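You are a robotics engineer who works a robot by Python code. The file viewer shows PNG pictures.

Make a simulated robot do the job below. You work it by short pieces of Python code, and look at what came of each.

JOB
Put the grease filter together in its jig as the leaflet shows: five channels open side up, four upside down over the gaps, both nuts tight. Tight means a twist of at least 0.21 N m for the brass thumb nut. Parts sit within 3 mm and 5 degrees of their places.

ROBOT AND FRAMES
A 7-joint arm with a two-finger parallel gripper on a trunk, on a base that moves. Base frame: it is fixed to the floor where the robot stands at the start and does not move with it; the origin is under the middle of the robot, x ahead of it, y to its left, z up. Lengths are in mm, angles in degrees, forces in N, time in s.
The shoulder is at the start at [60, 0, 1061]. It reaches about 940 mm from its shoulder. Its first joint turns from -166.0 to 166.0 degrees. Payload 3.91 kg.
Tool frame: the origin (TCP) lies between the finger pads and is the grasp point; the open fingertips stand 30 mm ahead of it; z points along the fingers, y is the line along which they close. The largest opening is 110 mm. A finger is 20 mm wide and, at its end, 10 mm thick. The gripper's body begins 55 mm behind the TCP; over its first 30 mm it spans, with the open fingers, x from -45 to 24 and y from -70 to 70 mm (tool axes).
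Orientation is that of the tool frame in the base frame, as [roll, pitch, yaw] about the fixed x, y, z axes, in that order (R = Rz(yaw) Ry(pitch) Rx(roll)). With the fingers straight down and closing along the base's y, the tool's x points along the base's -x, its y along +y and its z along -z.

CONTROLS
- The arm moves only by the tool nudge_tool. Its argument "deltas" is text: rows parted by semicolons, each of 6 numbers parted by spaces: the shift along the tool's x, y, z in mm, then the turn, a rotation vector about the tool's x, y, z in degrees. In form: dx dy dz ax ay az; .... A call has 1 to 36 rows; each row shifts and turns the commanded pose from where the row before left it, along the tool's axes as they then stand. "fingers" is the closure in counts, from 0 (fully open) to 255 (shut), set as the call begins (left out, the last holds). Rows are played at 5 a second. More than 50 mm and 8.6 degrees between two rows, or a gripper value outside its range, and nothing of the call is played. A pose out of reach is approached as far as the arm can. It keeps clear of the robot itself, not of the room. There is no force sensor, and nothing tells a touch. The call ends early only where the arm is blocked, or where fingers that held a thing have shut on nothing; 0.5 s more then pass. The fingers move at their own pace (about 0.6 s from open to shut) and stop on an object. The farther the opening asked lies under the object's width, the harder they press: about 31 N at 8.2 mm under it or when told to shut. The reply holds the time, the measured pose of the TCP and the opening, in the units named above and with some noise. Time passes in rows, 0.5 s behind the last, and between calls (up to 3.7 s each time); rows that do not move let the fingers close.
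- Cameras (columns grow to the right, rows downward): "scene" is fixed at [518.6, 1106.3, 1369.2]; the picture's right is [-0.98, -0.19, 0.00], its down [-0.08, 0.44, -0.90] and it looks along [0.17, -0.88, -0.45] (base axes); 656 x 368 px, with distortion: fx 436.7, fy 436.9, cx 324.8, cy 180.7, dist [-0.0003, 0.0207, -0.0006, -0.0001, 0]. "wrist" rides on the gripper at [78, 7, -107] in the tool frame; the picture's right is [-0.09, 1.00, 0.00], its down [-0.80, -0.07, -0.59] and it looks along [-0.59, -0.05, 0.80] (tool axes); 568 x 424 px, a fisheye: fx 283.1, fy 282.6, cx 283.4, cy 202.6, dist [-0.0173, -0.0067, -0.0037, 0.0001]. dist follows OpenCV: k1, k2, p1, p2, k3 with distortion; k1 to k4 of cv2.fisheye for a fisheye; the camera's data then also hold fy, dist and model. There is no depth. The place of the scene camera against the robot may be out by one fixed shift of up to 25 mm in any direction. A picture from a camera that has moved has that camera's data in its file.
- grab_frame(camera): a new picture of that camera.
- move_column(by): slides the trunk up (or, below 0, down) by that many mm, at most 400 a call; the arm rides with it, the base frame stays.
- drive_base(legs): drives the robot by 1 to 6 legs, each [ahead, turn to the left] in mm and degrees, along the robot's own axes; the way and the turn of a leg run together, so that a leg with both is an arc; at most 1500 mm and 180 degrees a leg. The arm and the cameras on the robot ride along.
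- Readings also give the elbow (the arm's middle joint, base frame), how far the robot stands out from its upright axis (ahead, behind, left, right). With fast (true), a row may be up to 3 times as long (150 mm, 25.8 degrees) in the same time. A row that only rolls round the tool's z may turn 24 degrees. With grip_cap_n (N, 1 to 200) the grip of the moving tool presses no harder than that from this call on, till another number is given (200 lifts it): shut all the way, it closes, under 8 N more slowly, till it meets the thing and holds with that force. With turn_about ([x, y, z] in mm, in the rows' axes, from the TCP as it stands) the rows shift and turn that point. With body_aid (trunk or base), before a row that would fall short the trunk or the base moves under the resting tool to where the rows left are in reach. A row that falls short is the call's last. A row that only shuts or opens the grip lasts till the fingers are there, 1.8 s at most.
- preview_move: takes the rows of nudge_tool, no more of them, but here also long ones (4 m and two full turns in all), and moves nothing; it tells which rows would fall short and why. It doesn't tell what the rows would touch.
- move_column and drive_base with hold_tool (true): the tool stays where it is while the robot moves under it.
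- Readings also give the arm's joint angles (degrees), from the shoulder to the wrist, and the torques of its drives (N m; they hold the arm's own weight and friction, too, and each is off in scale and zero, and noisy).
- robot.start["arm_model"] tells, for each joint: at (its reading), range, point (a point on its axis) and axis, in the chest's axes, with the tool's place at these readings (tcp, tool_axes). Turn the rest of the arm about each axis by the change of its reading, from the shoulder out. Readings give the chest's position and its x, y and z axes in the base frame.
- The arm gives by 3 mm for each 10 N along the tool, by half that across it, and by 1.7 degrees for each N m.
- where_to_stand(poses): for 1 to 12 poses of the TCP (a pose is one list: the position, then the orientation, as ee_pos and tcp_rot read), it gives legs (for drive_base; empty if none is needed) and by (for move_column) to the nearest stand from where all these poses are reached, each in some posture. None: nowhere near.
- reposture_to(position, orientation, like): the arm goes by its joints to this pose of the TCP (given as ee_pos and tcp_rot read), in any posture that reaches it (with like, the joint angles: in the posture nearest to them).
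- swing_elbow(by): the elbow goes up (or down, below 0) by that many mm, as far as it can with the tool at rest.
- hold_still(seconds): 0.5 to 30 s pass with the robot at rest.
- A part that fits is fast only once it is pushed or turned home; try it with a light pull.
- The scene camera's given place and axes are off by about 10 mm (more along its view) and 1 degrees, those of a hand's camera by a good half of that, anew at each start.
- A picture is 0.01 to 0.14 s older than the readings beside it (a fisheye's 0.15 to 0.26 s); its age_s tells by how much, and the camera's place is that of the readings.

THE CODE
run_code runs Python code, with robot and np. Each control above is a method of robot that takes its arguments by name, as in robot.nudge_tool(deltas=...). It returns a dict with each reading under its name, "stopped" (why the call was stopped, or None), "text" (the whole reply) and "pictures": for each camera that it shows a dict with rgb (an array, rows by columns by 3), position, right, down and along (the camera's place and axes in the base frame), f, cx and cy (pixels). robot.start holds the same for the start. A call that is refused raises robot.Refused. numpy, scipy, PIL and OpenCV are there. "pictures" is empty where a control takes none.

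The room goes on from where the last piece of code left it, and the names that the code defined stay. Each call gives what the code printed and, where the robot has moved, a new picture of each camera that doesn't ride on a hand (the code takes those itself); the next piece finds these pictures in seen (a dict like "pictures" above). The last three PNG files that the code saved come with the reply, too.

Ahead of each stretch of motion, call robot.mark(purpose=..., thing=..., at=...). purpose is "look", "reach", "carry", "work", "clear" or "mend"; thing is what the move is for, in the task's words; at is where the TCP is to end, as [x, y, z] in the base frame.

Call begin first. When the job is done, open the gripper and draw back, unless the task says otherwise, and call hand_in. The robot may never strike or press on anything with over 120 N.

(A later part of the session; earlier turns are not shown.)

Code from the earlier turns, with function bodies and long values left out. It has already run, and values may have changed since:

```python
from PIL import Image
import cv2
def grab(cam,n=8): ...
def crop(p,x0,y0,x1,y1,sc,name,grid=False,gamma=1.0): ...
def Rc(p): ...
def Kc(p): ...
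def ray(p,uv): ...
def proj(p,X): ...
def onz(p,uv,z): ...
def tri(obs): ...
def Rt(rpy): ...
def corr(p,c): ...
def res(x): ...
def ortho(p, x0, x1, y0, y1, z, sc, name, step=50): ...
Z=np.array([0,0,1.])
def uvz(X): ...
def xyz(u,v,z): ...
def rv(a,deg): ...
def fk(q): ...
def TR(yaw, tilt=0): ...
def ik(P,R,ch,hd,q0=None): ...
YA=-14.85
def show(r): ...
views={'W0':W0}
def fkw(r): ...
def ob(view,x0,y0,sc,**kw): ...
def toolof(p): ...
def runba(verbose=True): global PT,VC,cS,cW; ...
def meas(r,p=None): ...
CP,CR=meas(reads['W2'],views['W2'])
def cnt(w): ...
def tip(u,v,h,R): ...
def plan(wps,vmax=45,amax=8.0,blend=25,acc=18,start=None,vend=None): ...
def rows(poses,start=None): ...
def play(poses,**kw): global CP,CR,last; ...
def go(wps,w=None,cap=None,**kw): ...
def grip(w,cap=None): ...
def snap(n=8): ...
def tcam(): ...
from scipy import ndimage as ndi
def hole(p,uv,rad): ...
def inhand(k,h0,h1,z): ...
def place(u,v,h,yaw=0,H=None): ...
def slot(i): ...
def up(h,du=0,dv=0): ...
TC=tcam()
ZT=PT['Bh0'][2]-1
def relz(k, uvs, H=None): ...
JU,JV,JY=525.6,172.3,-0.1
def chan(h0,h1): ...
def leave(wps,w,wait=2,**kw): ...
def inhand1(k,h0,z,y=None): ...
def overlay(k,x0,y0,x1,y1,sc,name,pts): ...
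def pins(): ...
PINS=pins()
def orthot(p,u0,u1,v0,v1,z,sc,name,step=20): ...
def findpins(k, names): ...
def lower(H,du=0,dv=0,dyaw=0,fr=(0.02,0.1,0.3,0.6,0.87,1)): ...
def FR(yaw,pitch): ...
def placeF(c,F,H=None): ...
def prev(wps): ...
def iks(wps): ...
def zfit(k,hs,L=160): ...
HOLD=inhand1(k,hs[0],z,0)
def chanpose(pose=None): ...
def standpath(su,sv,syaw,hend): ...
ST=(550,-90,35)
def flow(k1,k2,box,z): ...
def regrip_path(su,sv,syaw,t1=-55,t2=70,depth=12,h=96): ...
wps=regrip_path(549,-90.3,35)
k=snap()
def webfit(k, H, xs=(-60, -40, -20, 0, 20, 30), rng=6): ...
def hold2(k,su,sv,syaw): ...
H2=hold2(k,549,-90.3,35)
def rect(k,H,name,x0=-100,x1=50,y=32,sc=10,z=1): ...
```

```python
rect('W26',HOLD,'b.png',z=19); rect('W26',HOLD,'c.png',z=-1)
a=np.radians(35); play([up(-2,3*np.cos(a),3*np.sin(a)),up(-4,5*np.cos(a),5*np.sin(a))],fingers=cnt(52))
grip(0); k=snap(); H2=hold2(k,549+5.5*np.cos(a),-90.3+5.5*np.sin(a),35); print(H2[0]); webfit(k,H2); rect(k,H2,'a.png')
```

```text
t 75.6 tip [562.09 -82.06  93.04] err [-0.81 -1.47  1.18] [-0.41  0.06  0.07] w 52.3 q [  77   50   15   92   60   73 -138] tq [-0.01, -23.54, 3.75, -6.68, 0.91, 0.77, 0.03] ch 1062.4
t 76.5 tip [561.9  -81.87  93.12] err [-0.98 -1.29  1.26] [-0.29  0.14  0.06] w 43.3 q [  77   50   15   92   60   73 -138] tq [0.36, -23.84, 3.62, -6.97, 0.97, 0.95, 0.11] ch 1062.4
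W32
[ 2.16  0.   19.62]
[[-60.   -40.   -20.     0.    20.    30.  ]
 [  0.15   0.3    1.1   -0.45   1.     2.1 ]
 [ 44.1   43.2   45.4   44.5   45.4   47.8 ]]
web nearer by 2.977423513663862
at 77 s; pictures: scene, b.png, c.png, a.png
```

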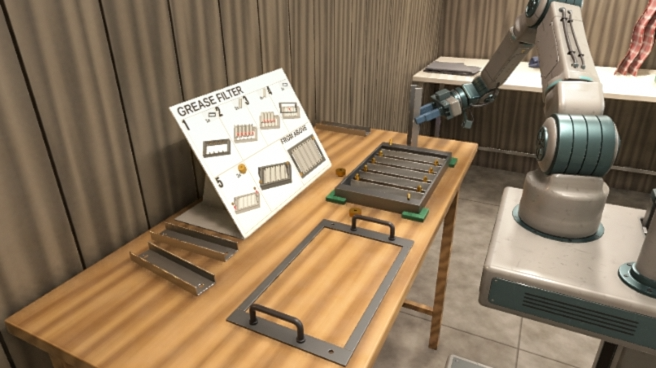

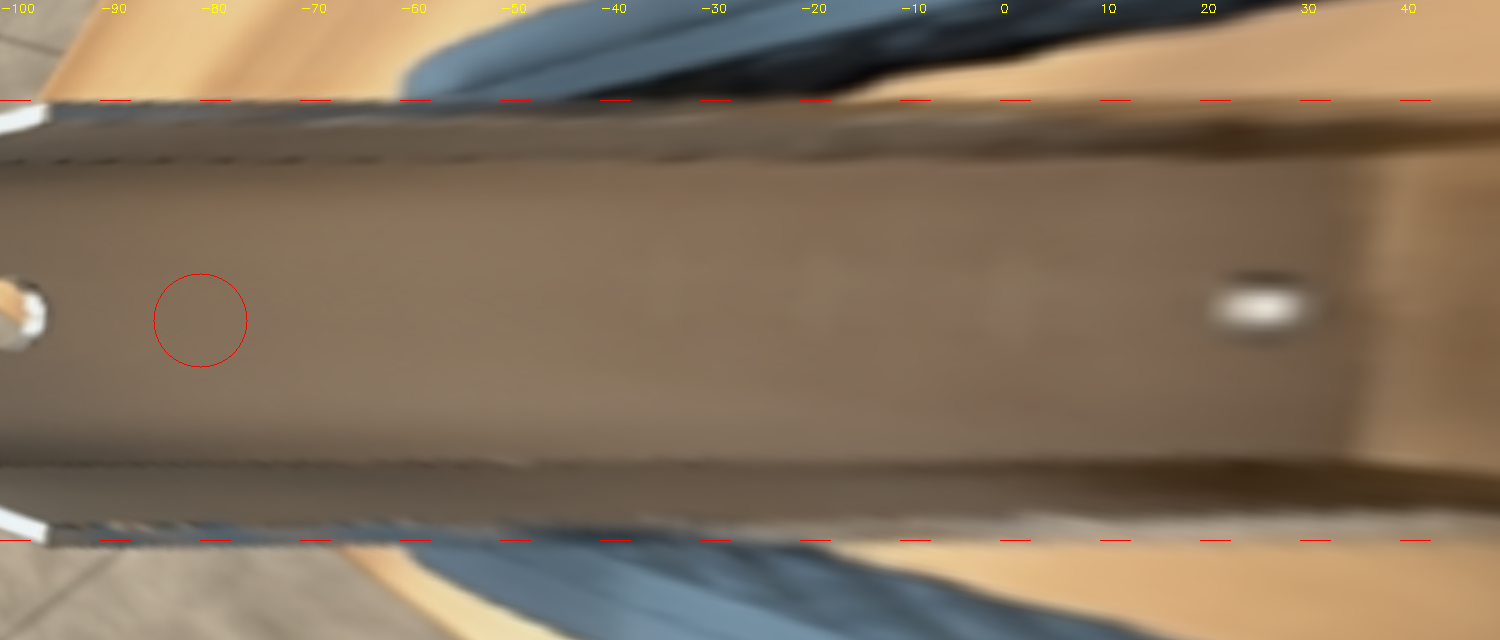

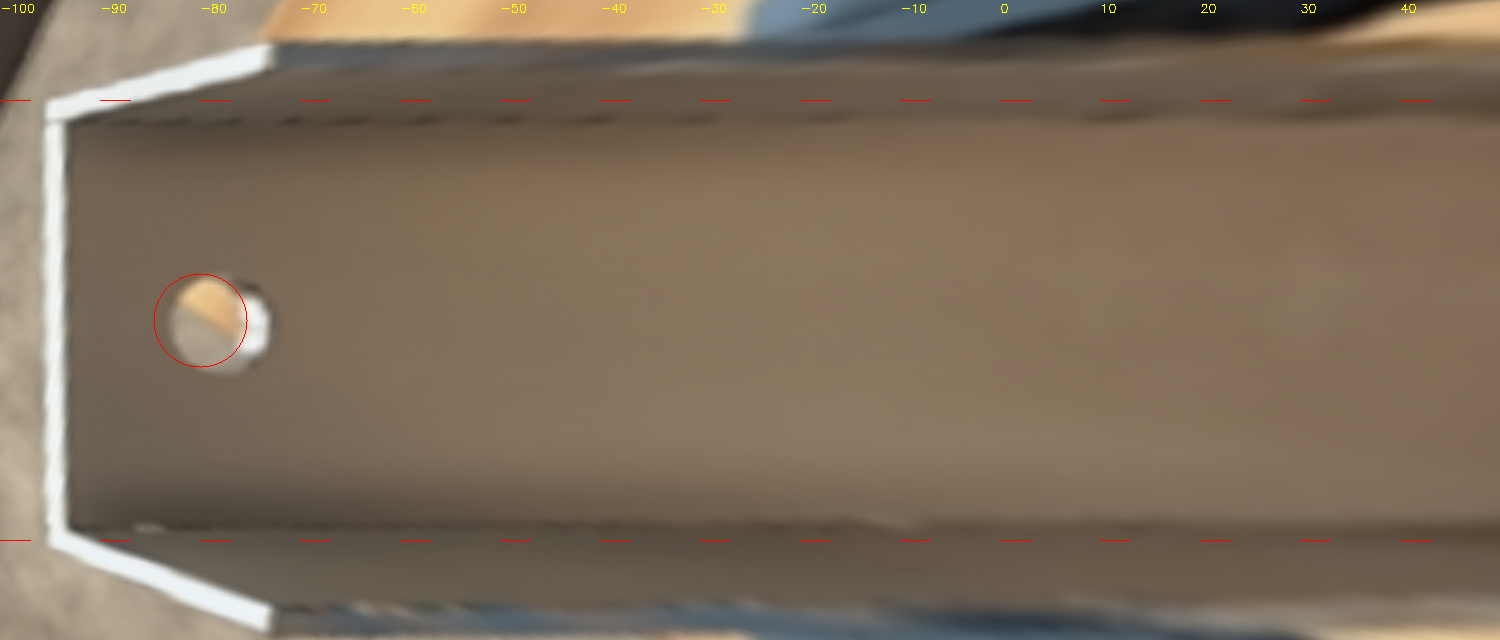

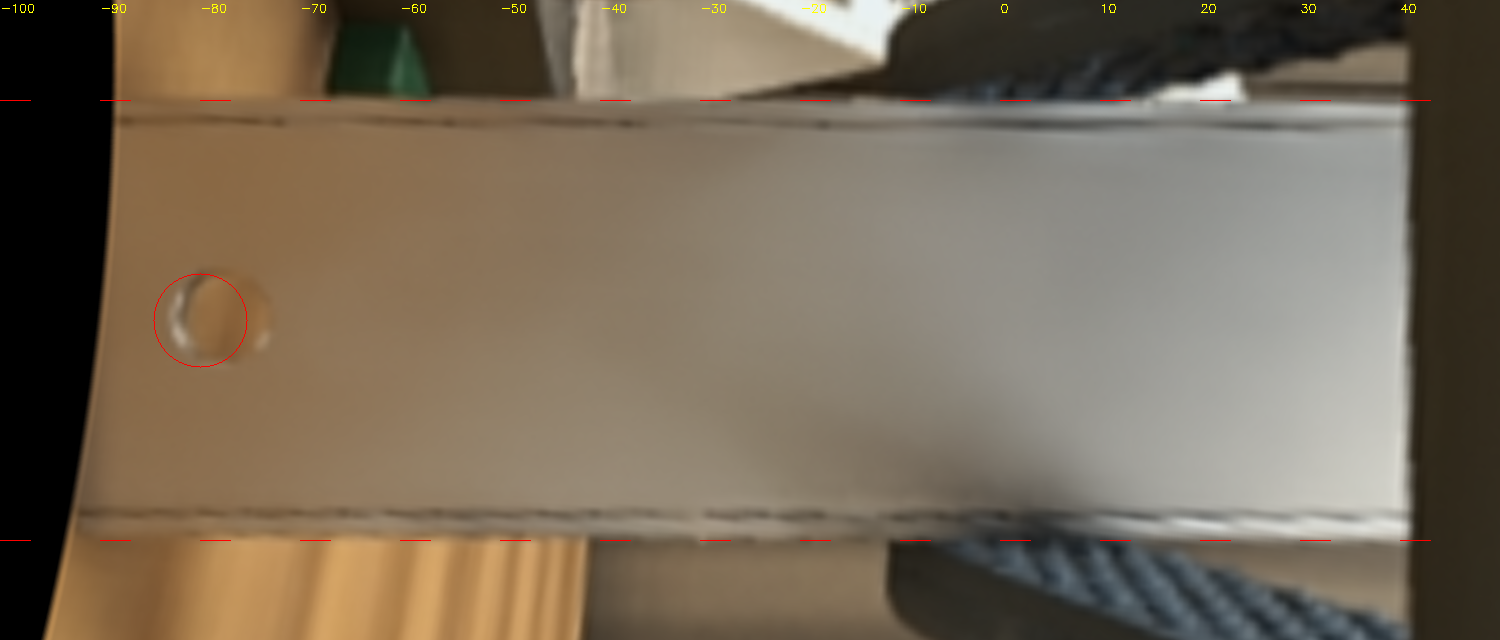

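```python
def adj(H,dx=0,dy=0,dz=0,dyaw=0): return (H[0]+H[1]@np.array([dx,dy,dz]),H[1]@rv(Z,dyaw))
HOLD=adj(H2,1.7,0,-0.7,-0.15)
def laypath(u,v,hend=53):
    c,yaw,pt,_=chanpose(); w=[up(22)]
    for f in (.2,.4,.6,.8,1):
        th=np.radians(90*(1-f)); g=f**1.5; w.append(placeF((c[0]+(u-c[0])*g,c[1]+(v-c[1])*g,95*np.sin(th)+19*np.cos(th)+26+30*f),FR(yaw+(JY-yaw)*f,-90*(1-f))))
    return w+[placeF((u,v,hend),FR(JY,0))]
def heldholes(k):
    P,R=toolof(views[k]); return np.array([uvz(P+R@(HOLD[0]+s*HOLD[1][:,0]))-[0,0,ZT] for s in(-80,80)])
u,v=slot(.5); wps=laypath(u,v); robot.mark(purpose='carry',thing='sixth channel, upside down',at=list(place(u,v,29,JY)[0]))
go(wps,blend=12,vend=7); k=snap(); overlay(k,0,0,568,260,3,'a.png',list(PINS.values())); print(heldholes(k),u,v); rect(k,HOLD,'b.png')
d=findpins(k,['qN1','qN2','pN2'])
```

```text
t 80.3 tip [521.05  85.2   45.59] err [-1.1  -0.1   2.37] [0.02 0.04 0.03] w 43.3 q [ 13  35 -18 105   0  60 -29] tq [0.81, -20.19, -0.85, -6.79, -0.04, 0.42, 0.06] ch 1062.4
W33
[[444.68  85.43  54.99]
 [604.68  85.27  54.88]] 525.4481564321669 85.30000000000001
qN1 [375.15  30.67] score 32 seen-known [-1.11 -0.96]
qN2 [455.93  41.1 ] score 30 seen-known [-1.8  -1.14]
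pN2 [404.96  43.34] score 28 seen-known [-1.17 -1.78]
at 80 s; pictures: scene, a.png, b.png
```

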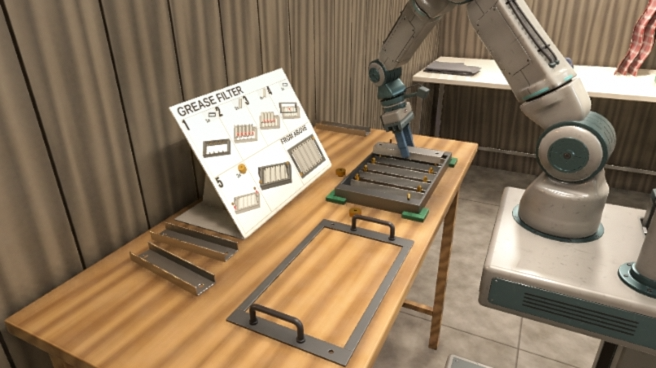

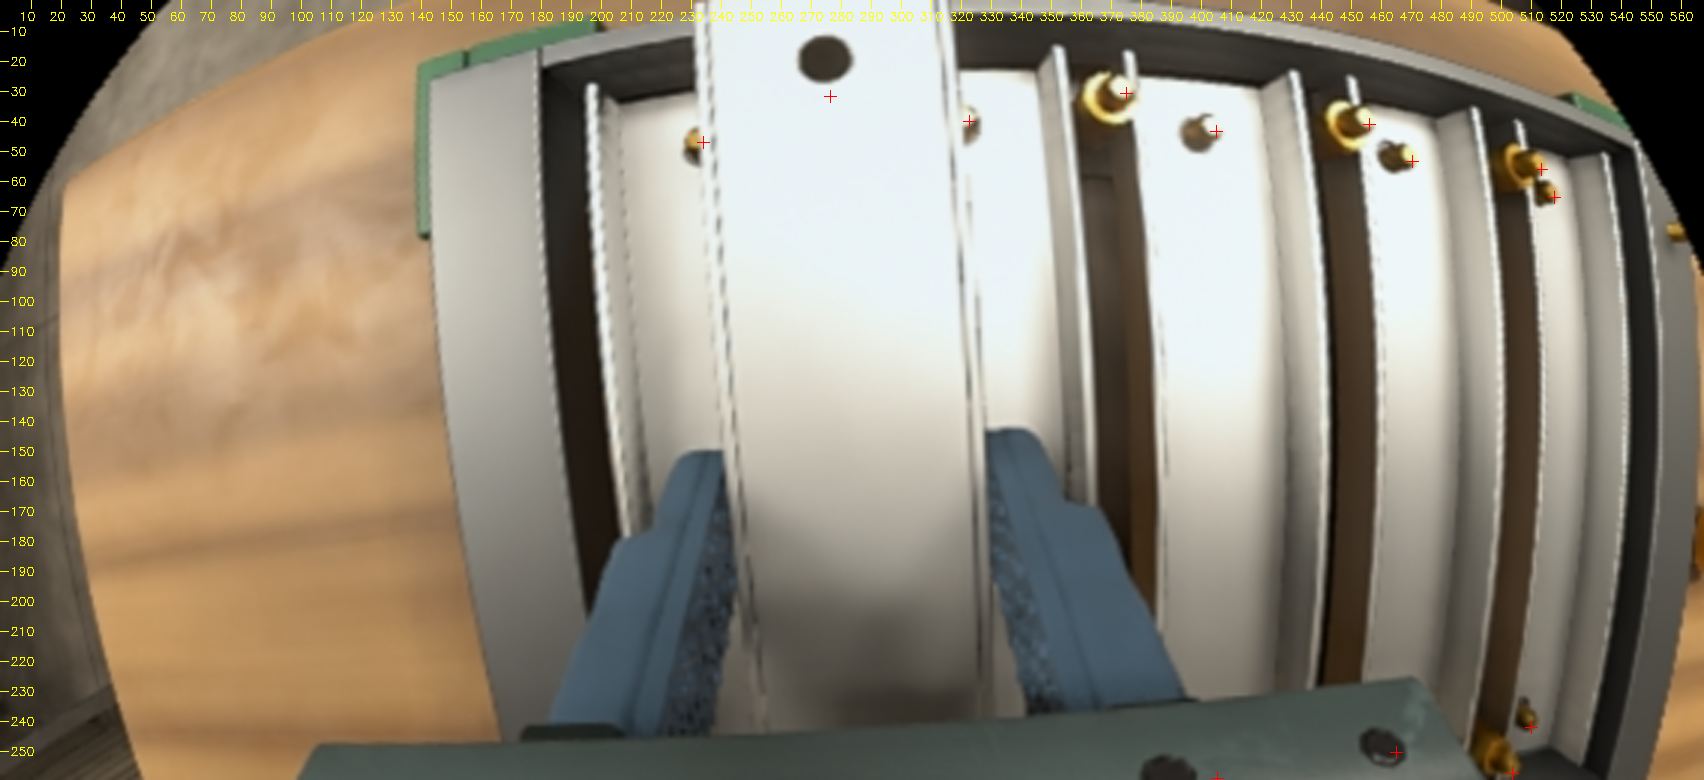

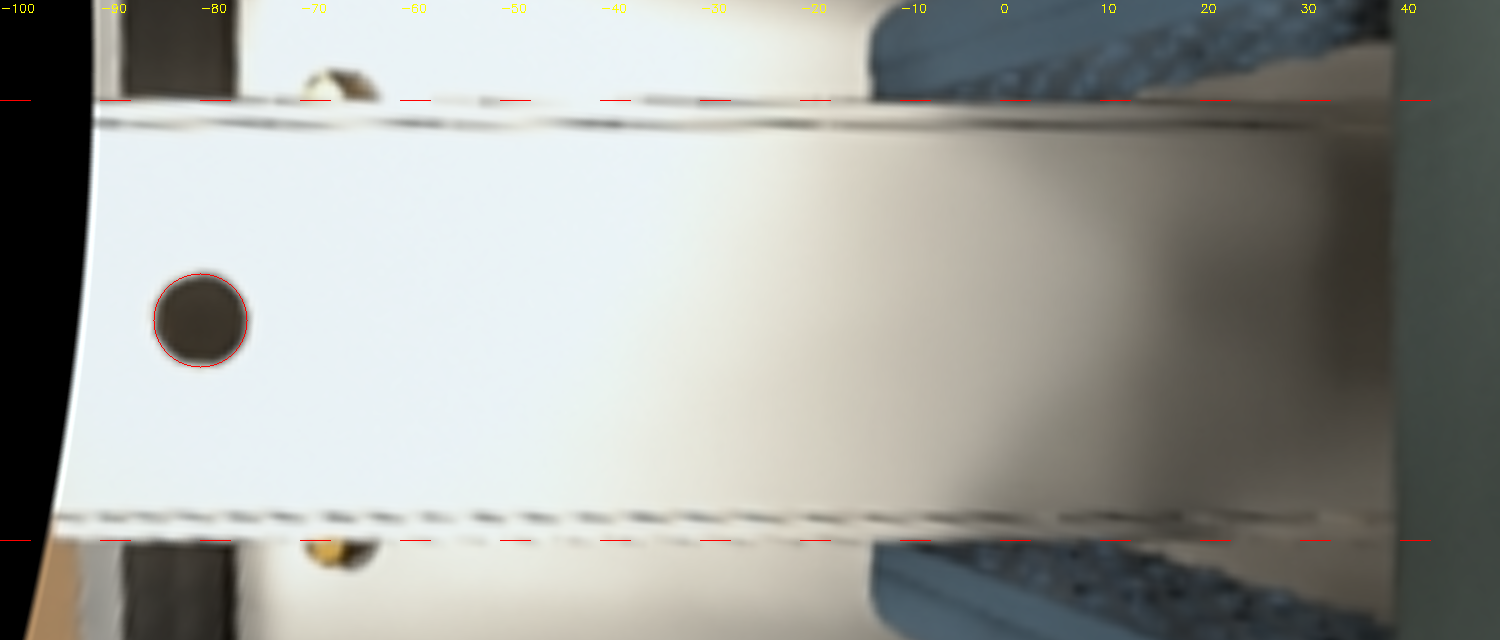

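```python
def edgev(k,v,us,z,rng=4):
    p=VC[k]; o=[]
    for u in us:
        vs=v+(u-JU)*np.radians(JY)+np.arange(-rng,rng,.1); prof=0
        for du in range(-5,6):
            uv=proj(p,np.array([xyz(u+du,x,z) for x in vs])); prof=prof+np.array([ndi.map_coordinates(p['rgb'][...,c],[uv[:,1],uv[:,0]],order=1) for c in range(3)])
        g=np.linalg.norm(ndi.gaussian_filter1d(prof,3,axis=1,order=1),axis=0); o.append(-rng+.1*g.argmax())
    print('edge',v,np.array(o),'yaw seen %.2f'%np.degrees(np.polyfit(us,o,1)[0]))
for vv in (JV-174,JV-146): edgev(k,vv,[445,470,495,520,545,560],ZT+30.4)
for vv in (JV-174,JV-146): edgev('W14',vv,[445,470,495,520,545,560],ZT+30.4)
```

```text
edge -1.6999999999999886 [-0.6 -0.4 -0.3 -0.2 -1.3 -1. ] yaw seen -0.32
edge 26.30000000000001 [-1.8 -1.8 -1.7 -1.5 -1.7  3.4] yaw seen 1.69
edge -1.6999999999999886 [-0.5 -0.2  0.1  0.3  0.5  0.6] yaw seen 0.54
edge 26.30000000000001 [-0.9 -0.7 -0.5 -0.2 -0.2 -0.1] yaw seen 0.41
at 80 s; pictures: none, as the robot has not moved
```

```python
lower(26,-0.4,-1.0); k=snap(); overlay(k,0,0,568,260,3,'a.png',list(PINS.values())); print(heldholes(k)); rect(k,HOLD,'b.png'); crop(grab('scene'),320,110,470,220,9,'c.png',10);
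```

```text
t 81.9 tip [520.86  83.56  20.64] err [-0.85 -0.71  3.39] [0.02 0.13 0.15] w 43.3 q [ 13  37 -17 105   1  57 -29] tq [0.17, -17.78, -1.18, -4.89, -0.22, -0.13, 0.14] ch 1062.6
W34
[[444.48  83.43  30.46]
 [604.48  83.57  30.3 ]]
at 82 s; pictures: scene, a.png, b.png, c.png
```

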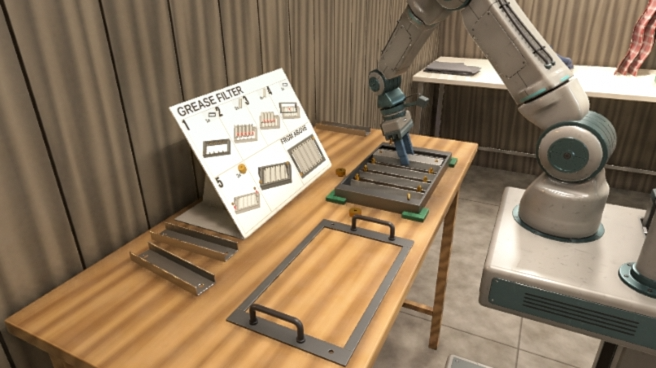

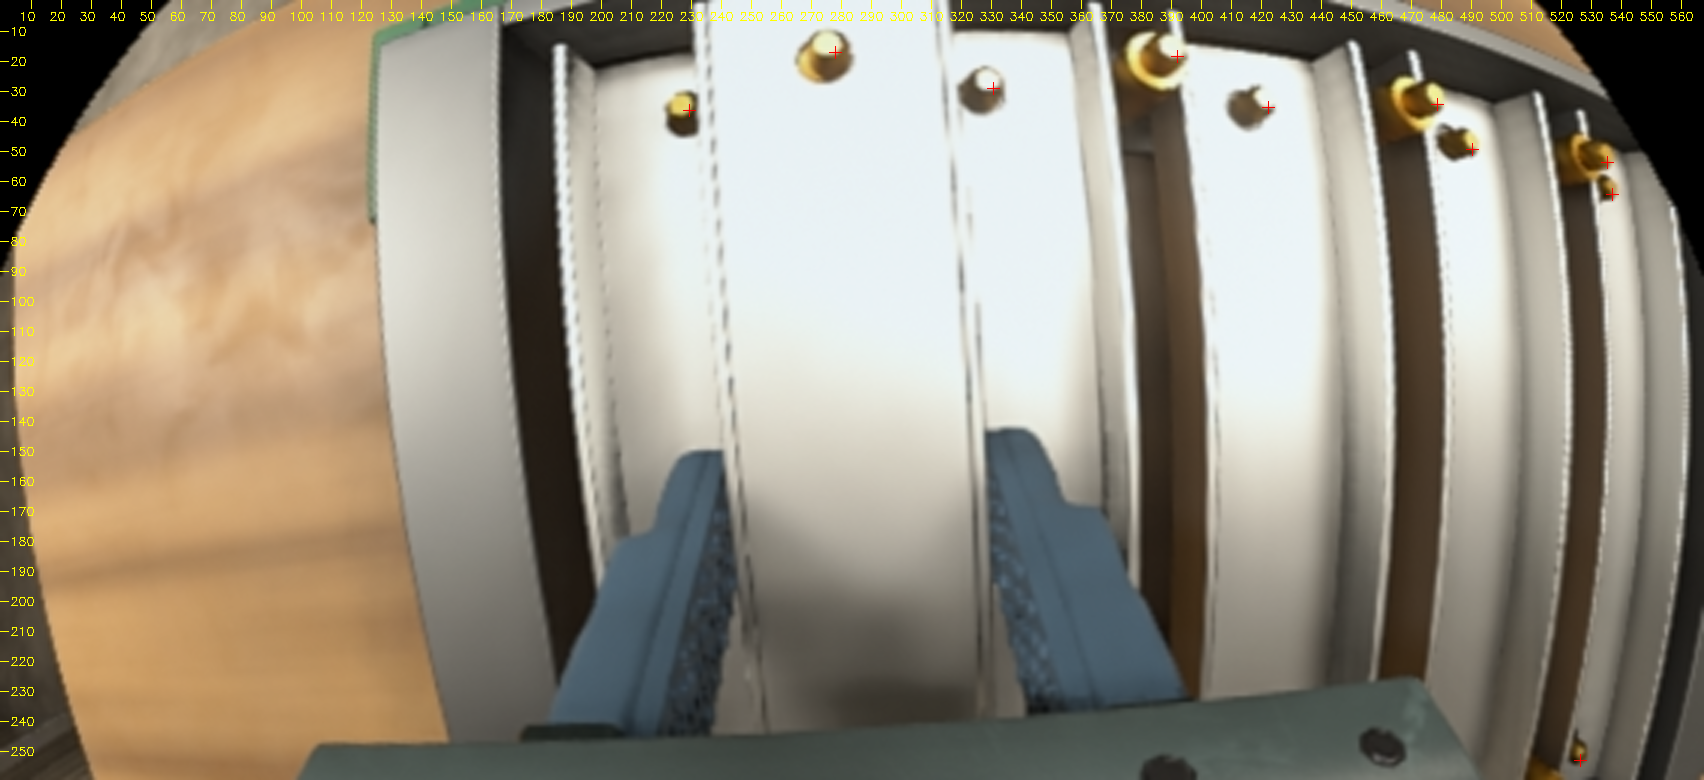

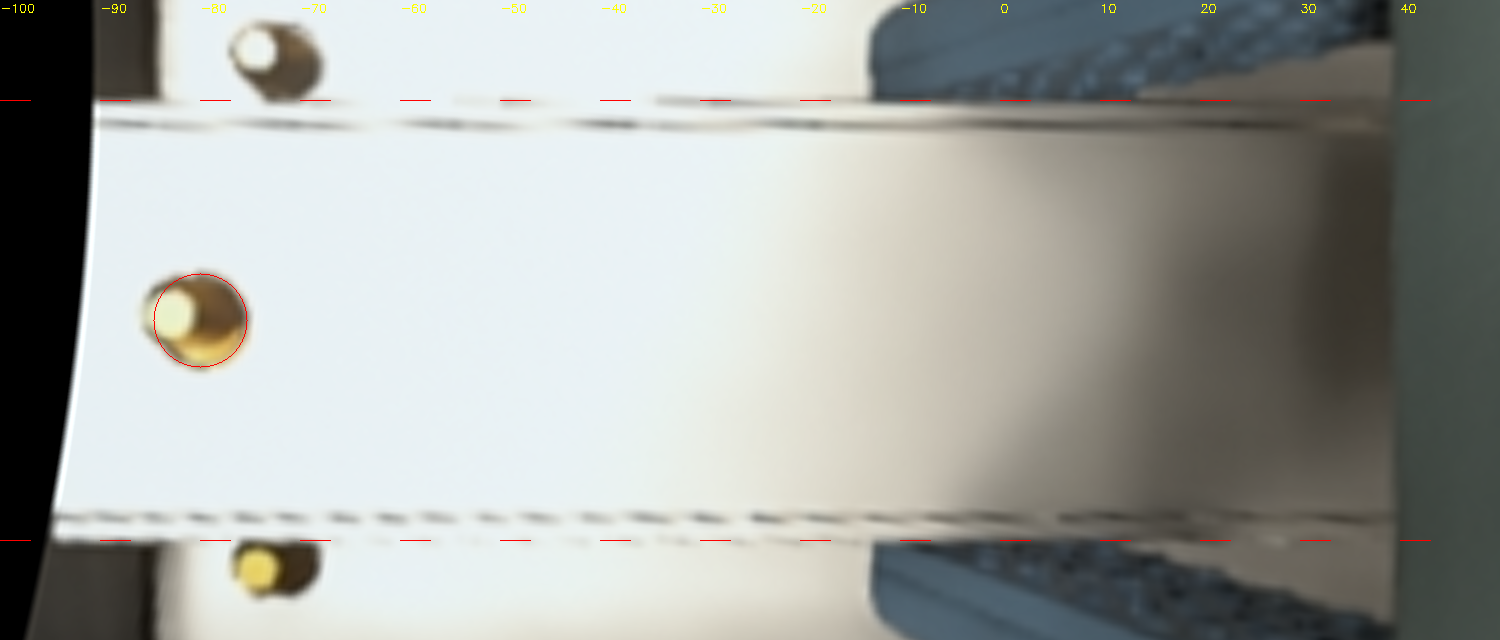

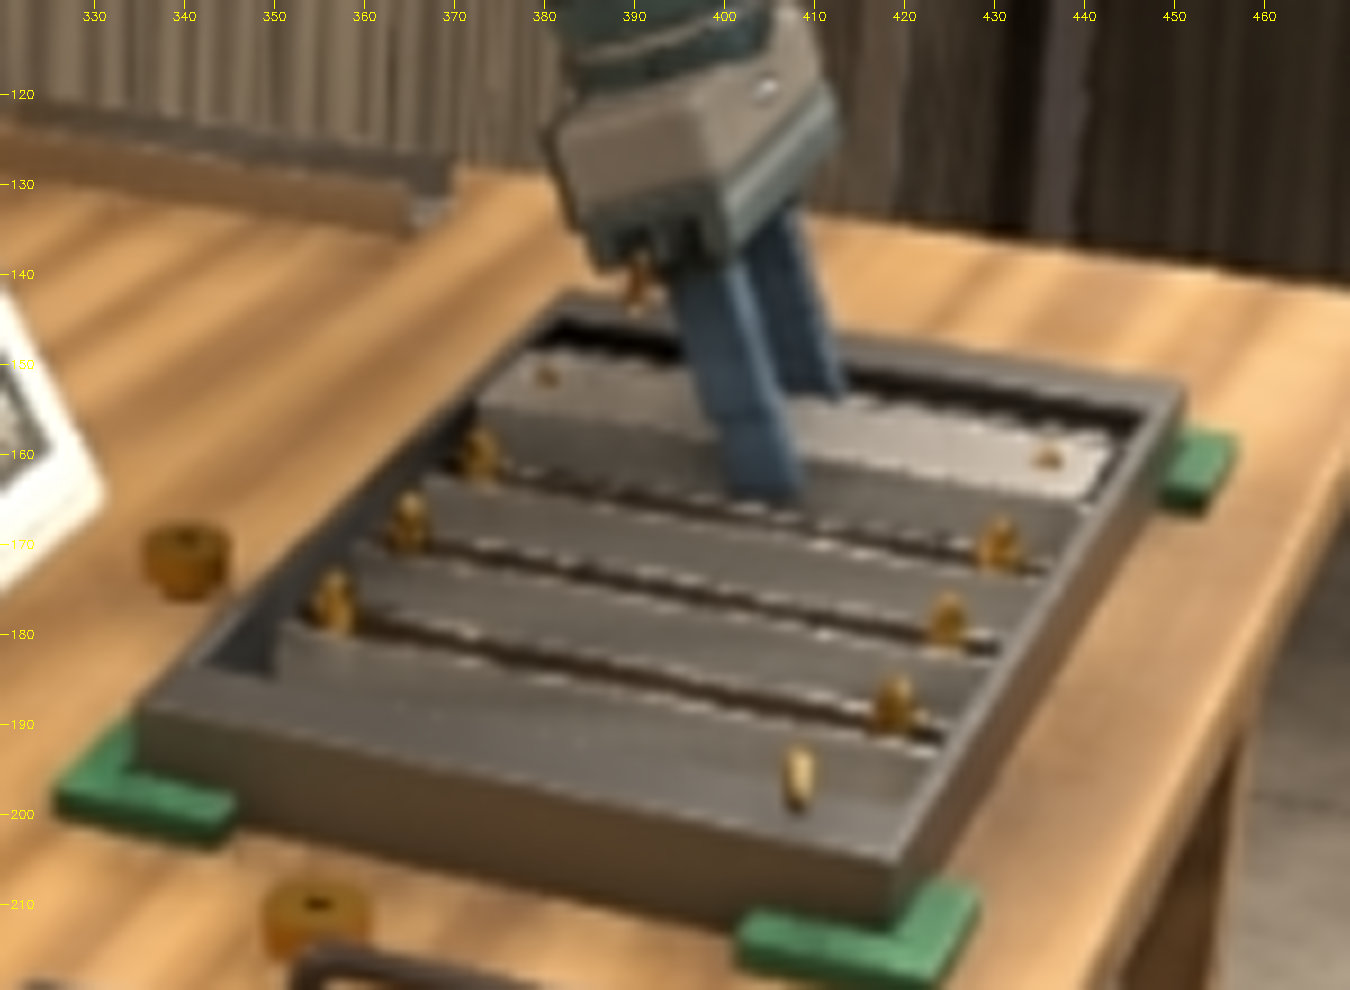

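```python
e0,e1=(741,-128),(901,-130.5); c,d,n,yw=chan(e0,e1); g=c-22*d; R=TR(YA+yw,35)
robot.mark(purpose='clear',thing='sixth channel',at=list(up(30)[0]))
grip(54)
robot.mark(purpose='reach',thing='seventh channel',at=list(tip(*g,9,R)[0]))
go([up(54),tip(640,-5,76,TR(YA,3)),tip(g[0]-10,g[1],60,R),tip(*g,42,R)],blend=20,vend=12); k=snap(); crop(views[k],0,0,568,260,3,'a.png',20);
p=VC[k]; pr=proj(p,[xyz(*e0,ZT+1),xyz(*e1,ZT+1)]); print(pr)
```

```text
t 82.5 tip [519.4   82.75  18.55] err [-2.3  -1.55  1.3 ] [0.03 0.14 0.1 ] w 54.3 q [ 13  37 -17 105   1  57 -30] tq [0.02, -20.4, -0.67, -6.23, -0.01, 0.29, 0.09] ch 1062.3
t 85.3 tip [ 798.82 -130.29   43.35] err [-0.22 -1.35  1.32] [-0.19 -0.1   0.14] w 54.3 q [ 43  59   5  59  29  38 -60] tq [0.16, -28.75, 2.33, -9.16, 0.55, -0.31, 0.0] ch 1062.4
W35
[[276.17  25.14]
 [290.27 169.58]]
at 85 s; pictures: scene, a.png
```

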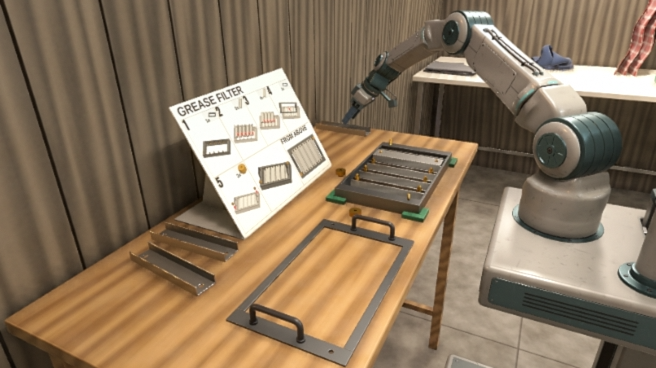

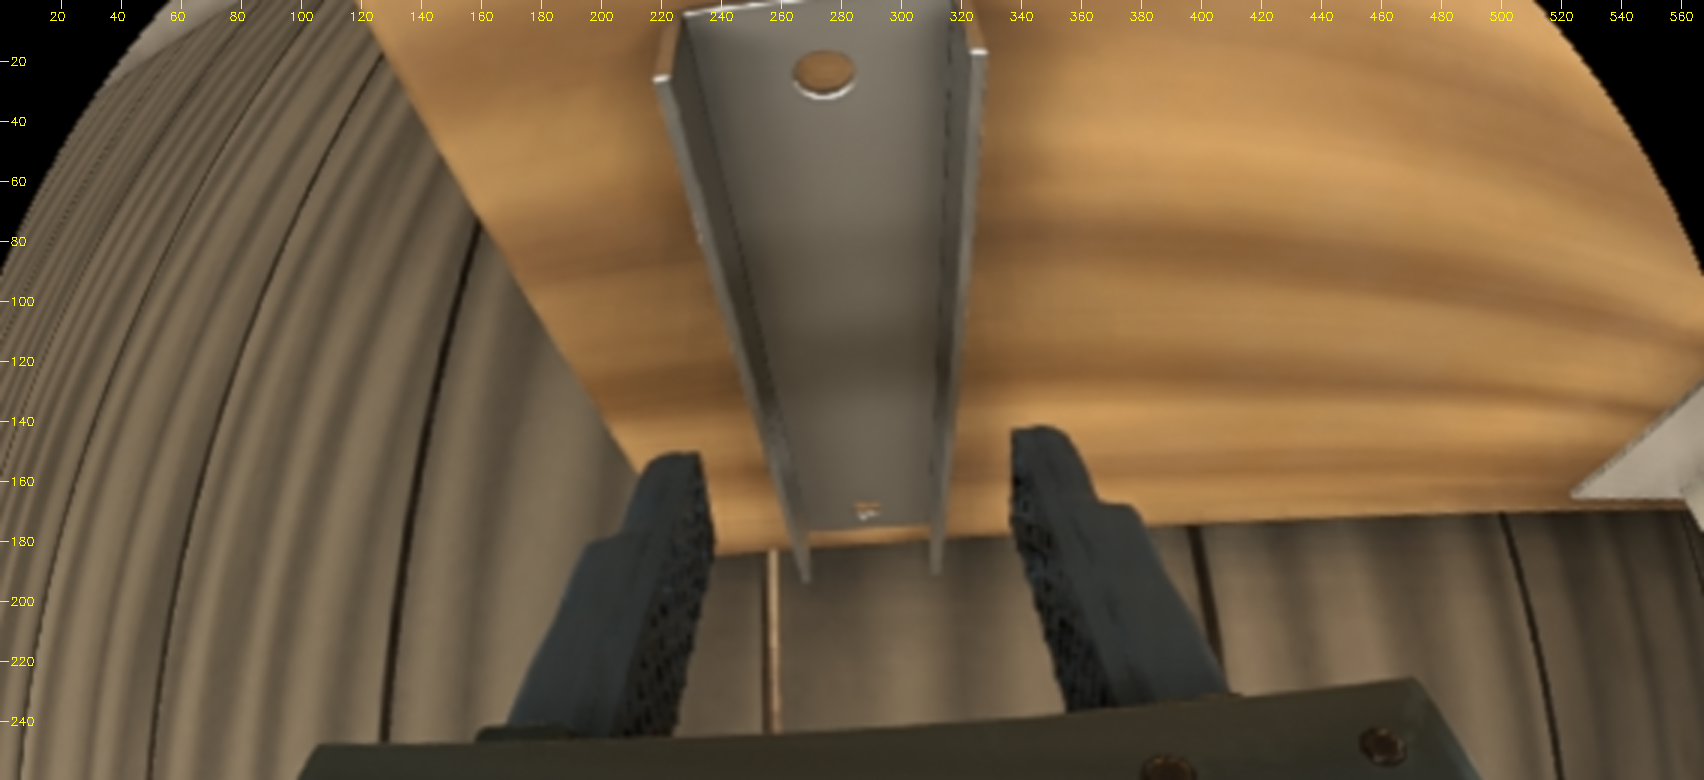

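```python
hs=[hole(p,(274,23),14)[0],hole(p,(288.5,168.5),6)[0]]; z=zfit(k,hs); hh=uvz(onz(p,hs,z)); print(hh,z-ZT)
c,d,n,yw=chan(*hh); g=c-24*d; R=TR(YA+yw,35); print(g,yw); assert abs(yw+1)<1.5
go([tip(g[0],g[1]+.7,8,R)],acc=10,vend=8)
grip(0); k=snap(); crop(views[k],150,20,420,250,5,'a.png',10);crop(views['W25'],150,20,420,250,5,'b.png',10);
```

```text
[[ 740.65 -128.85  857.92]
 [ 900.62 -132.25  857.92]] -0.25604361073033033
[ 796.64 -130.04] -1.2184942921827262
t 86.6 tip [ 795.54 -129.33   10.31] err [-1.1   0.05  2.31] [-0.09  0.    0.02] w 54.3 q [ 43  61   4  61  32  35 -63] tq [0.17, -28.89, 1.39, -9.3, 0.49, -0.2, 0.12] ch 1061.6
t 87.5 tip [ 795.51 -130.14   10.96] err [-1.17 -0.76  2.94] [-0.12 -0.08  0.03] w 43.1 q [ 43  61   5  61  32  35 -63] tq [0.78, -28.33, 2.04, -8.59, 0.61, -0.33, -0.02] ch 1061.7
W36
at 88 s; pictures: scene, a.png, b.png
```

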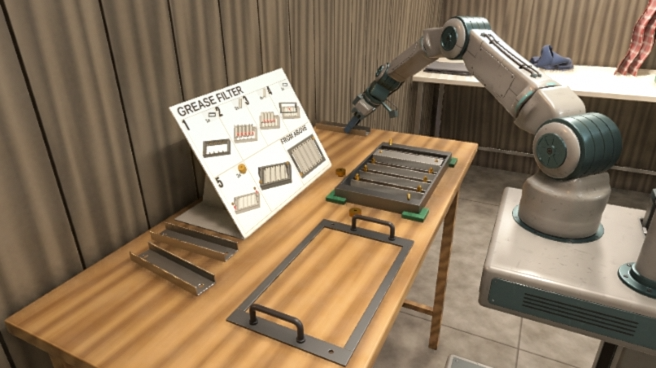

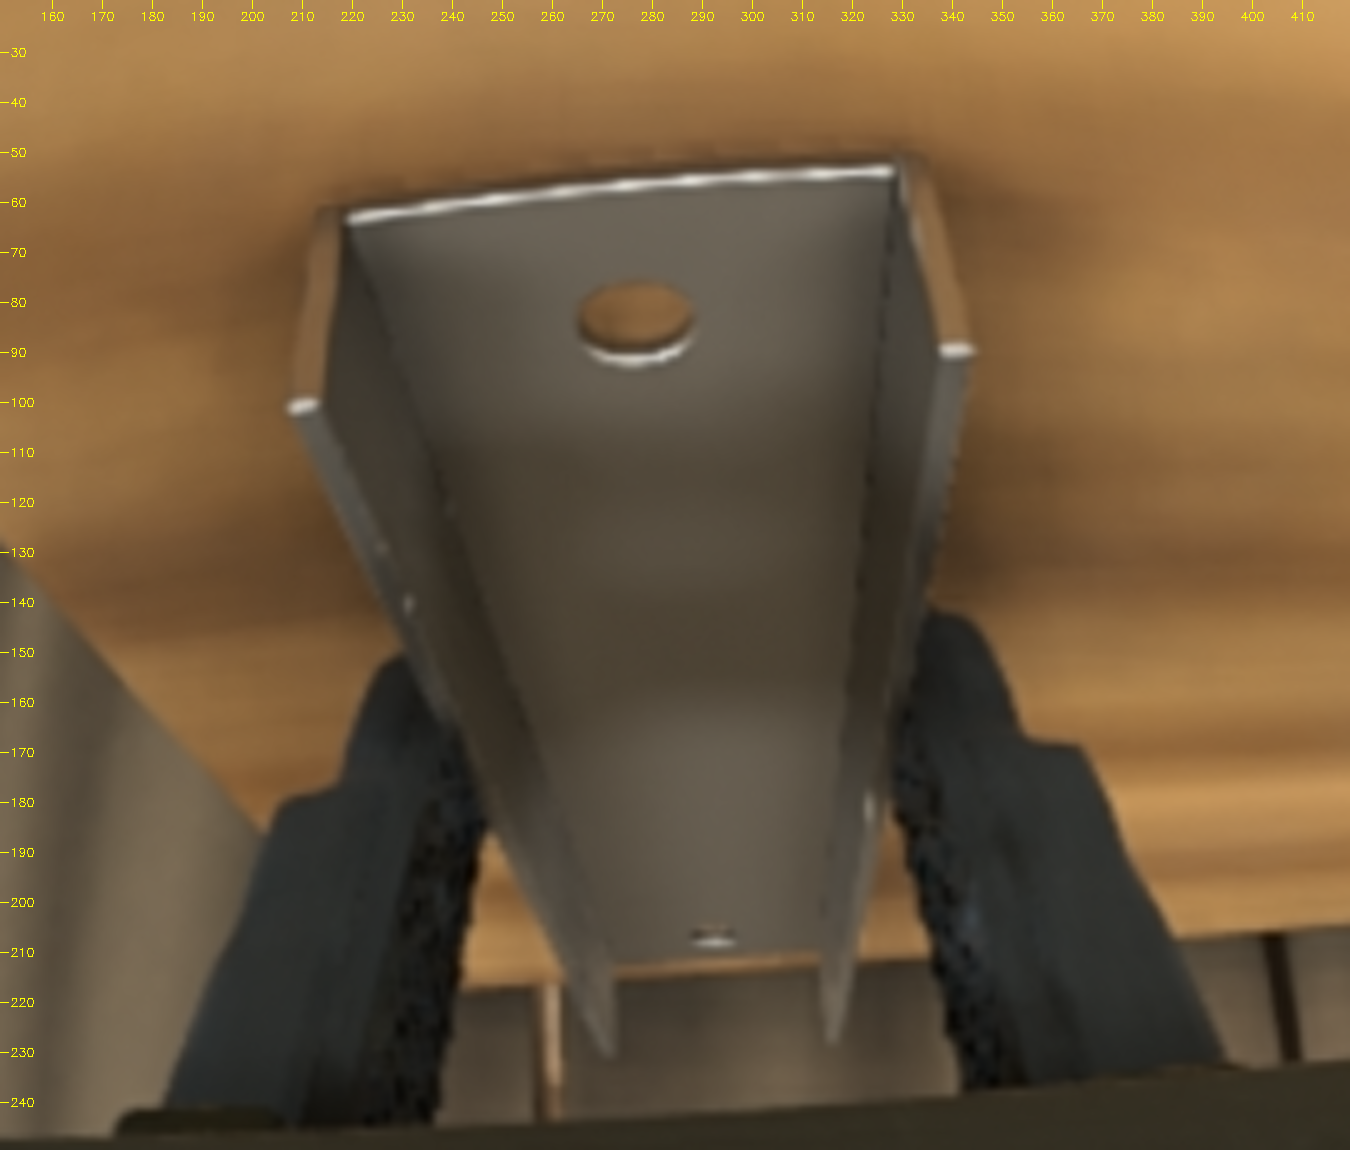

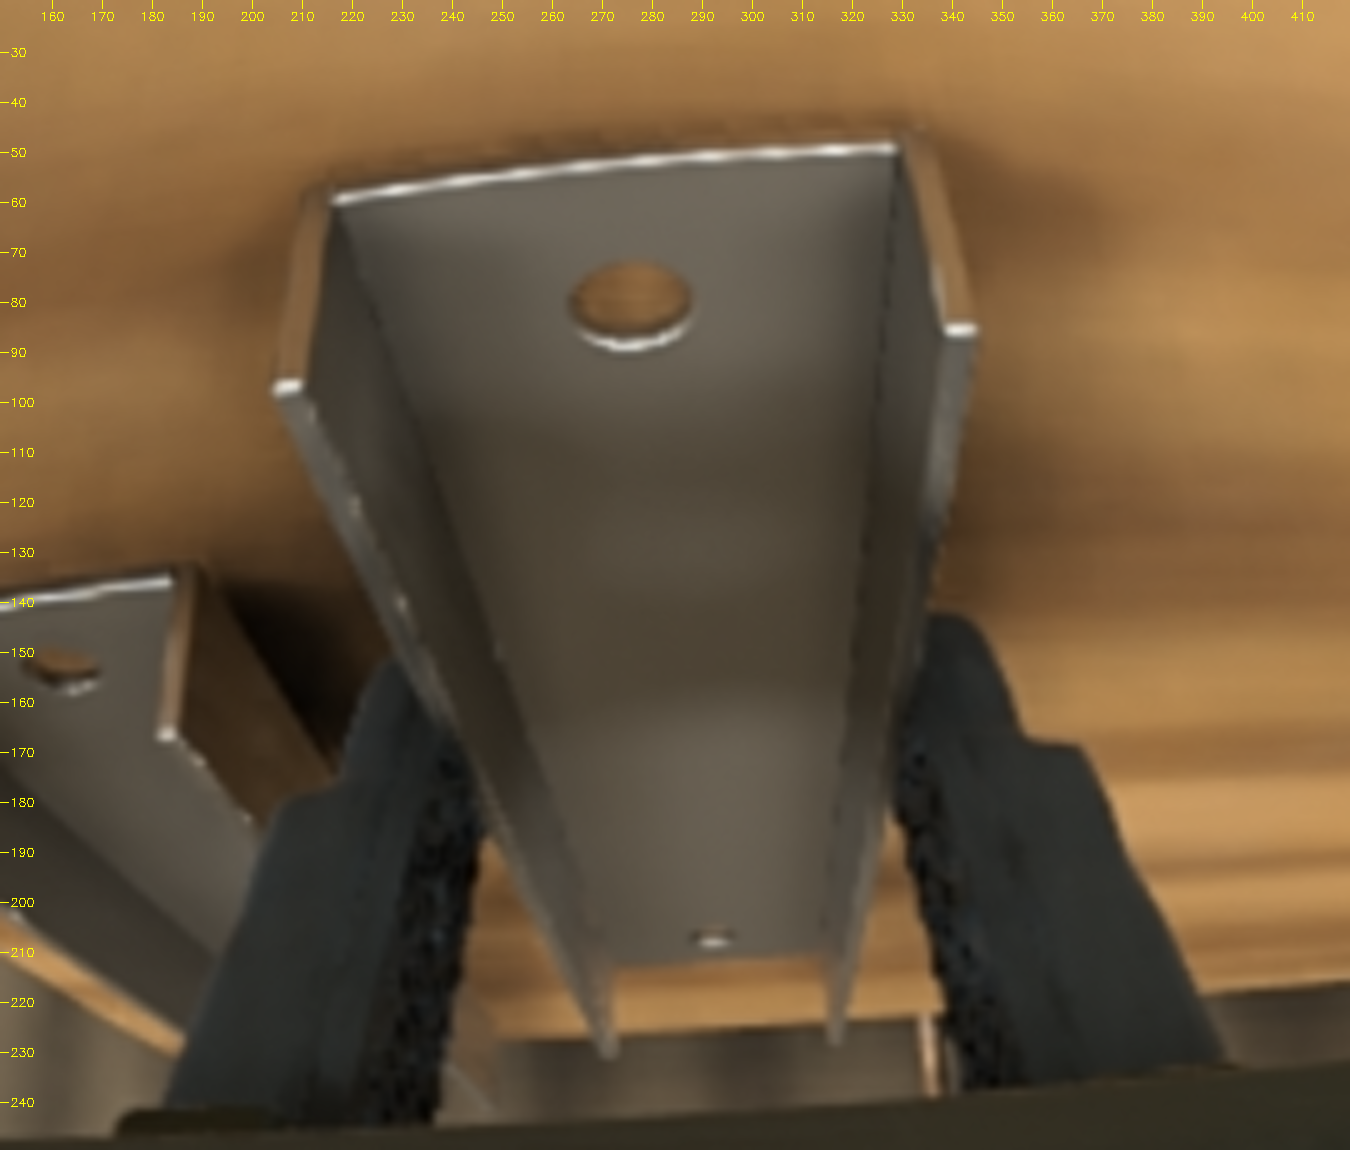

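```python
hs=[hole(VC[k],(276,82),16)[0],np.array([292,205.3])]; z=zfit(k,hs); print(z-ZT); HOLD=inhand1(k,hs[0],z,0)
wps=standpath(*ST,-3.7)
robot.mark(purpose='carry',thing='seventh channel, to stand it on end for turning over',at=list(wps[-1][0]))
go(wps,blend=14,vend=4); k=snap(); crop(views[k],0,0,568,260,3,'a.png',20); print(chanpose(toolof(views[k])))
```

```text
1.6257650842476323
hole [276.41  82.67] [ 742.57 -129.52  859.8 ] in hand [-16.82  -0.34  53.24] [-0.82 -0.    0.58]
t 91.8 tip [558.29 -83.6  121.09] err [0.86 1.26 2.55] [-0.25 -0.1  -0.06] w 43.1 q [ 12  53 -28  73 -28  82 -58] tq [0.91, -24.06, -2.56, -6.18, -0.48, 0.48, 0.07] ch 1061.7
W37
(array([550.86, -89.22,  93.7 ]), np.float64(34.93178586236838), np.float64(89.46902930570101), np.float64(-0.23325347044741063))
at 92 s; pictures: scene, a.png
```

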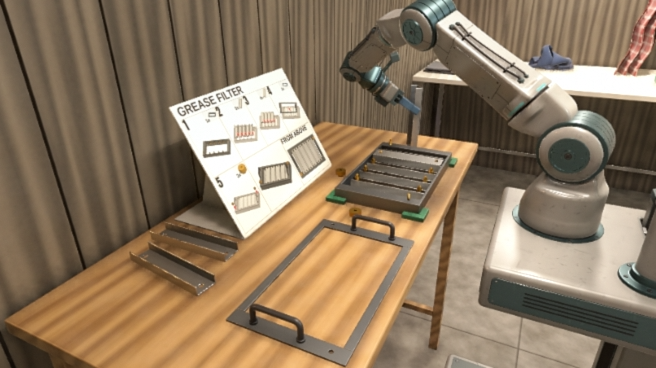

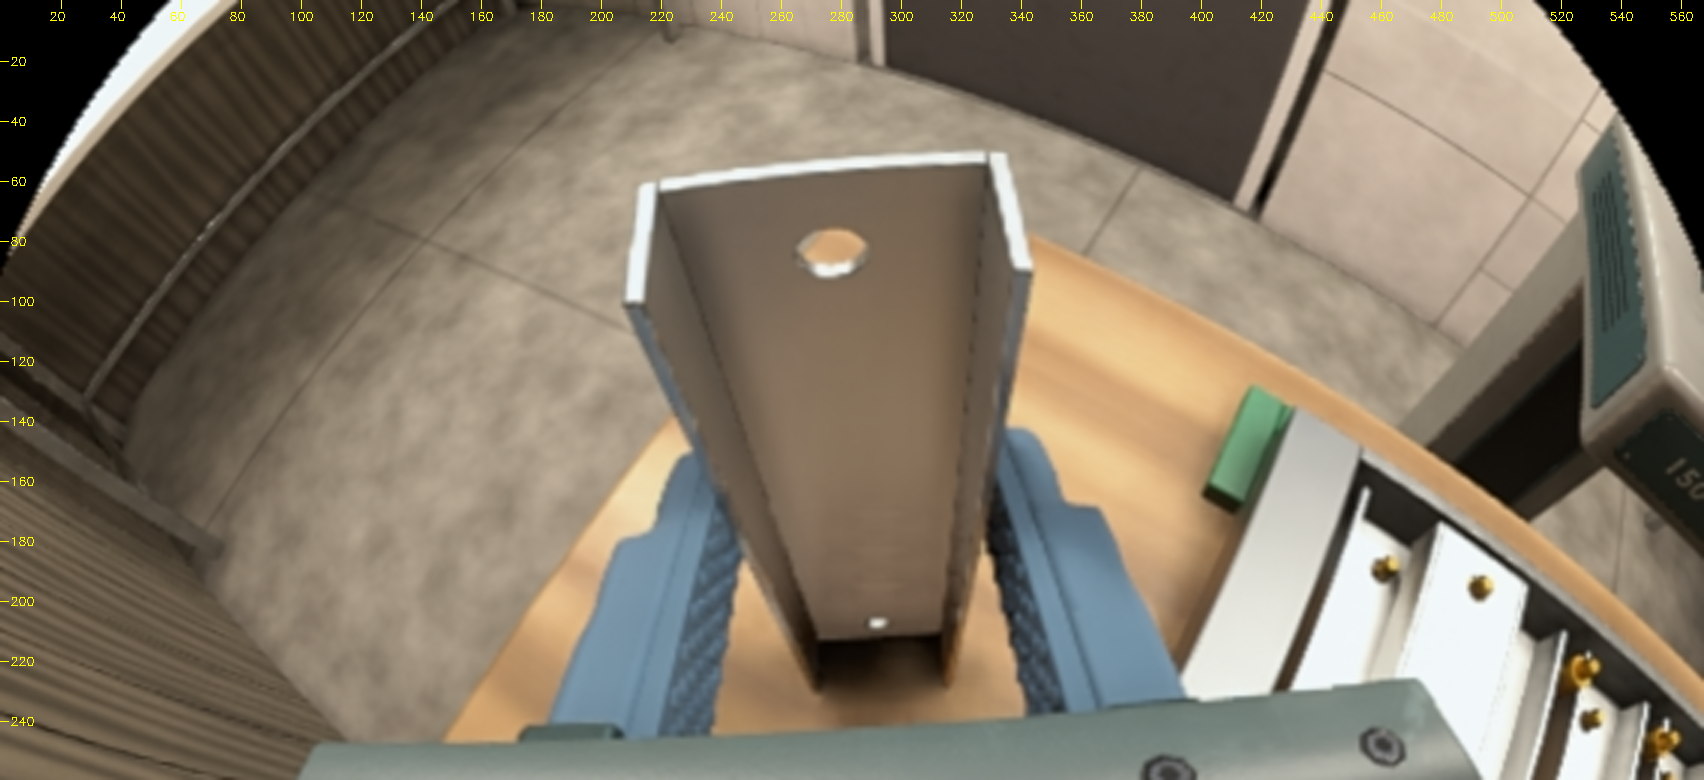

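```python
robot.mark(purpose='clear',thing='seventh channel, standing on end',at=list(CP))
grip(78); k=snap(); crop(views[k],0,0,568,260,2,'a.png',20);
```

```text
t 92.4 tip [557.82 -84.45 120.09] err [0.39 0.41 1.55] [-0.24 -0.11 -0.06] w 78.2 q [ 12  53 -28  73 -28  82 -58] tq [0.18, -24.49, -2.69, -7.65, -0.73, 0.62, 0.04] ch 1061.6
W38
at 92 s; pictures: scene, a.png
```

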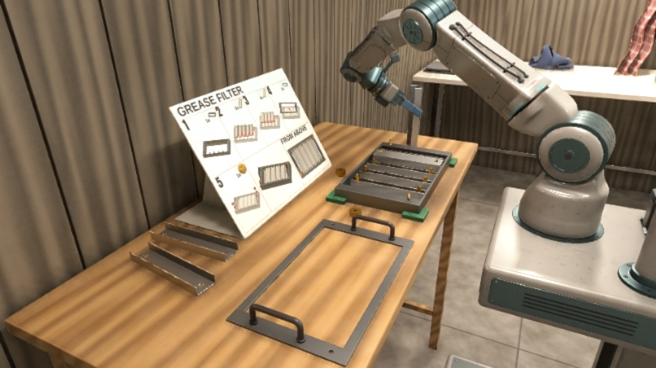

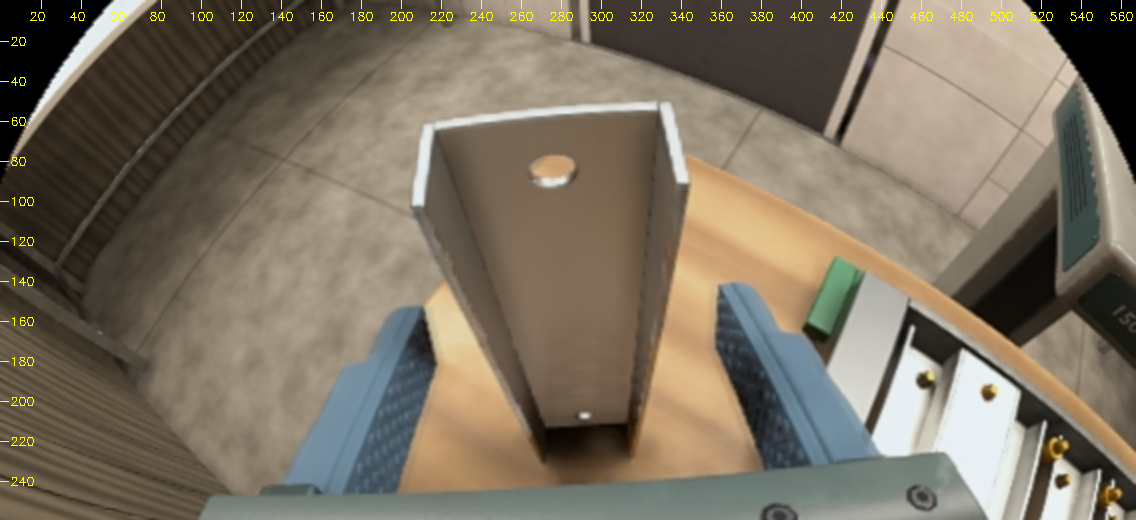

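```python
su,sv=554.5,-86.3
wps=regrip_path(su,sv,35,h=92,depth=12.5); robot.mark(purpose='reach',thing='seventh channel, from its back',at=list(wps[-1][0]))
go(wps,blend=30,vend=12); k=snap(); H2=hold2(k,su,sv,35); print(H2[0]); rect(k,H2,'a.png')
```

```text
t 96.7 tip [564.52 -79.75  93.29] err [-0.19 -0.61  1.36] [-0.16  0.06  0.05] w 78.2 q [  78   51   17   92   59   72 -137] tq [0.35, -24.24, 4.3, -6.62, 0.95, 0.82, 0.08] ch 1061.7
W39
[ 2.73  0.   18.11]
at 97 s; pictures: scene, a.png
```

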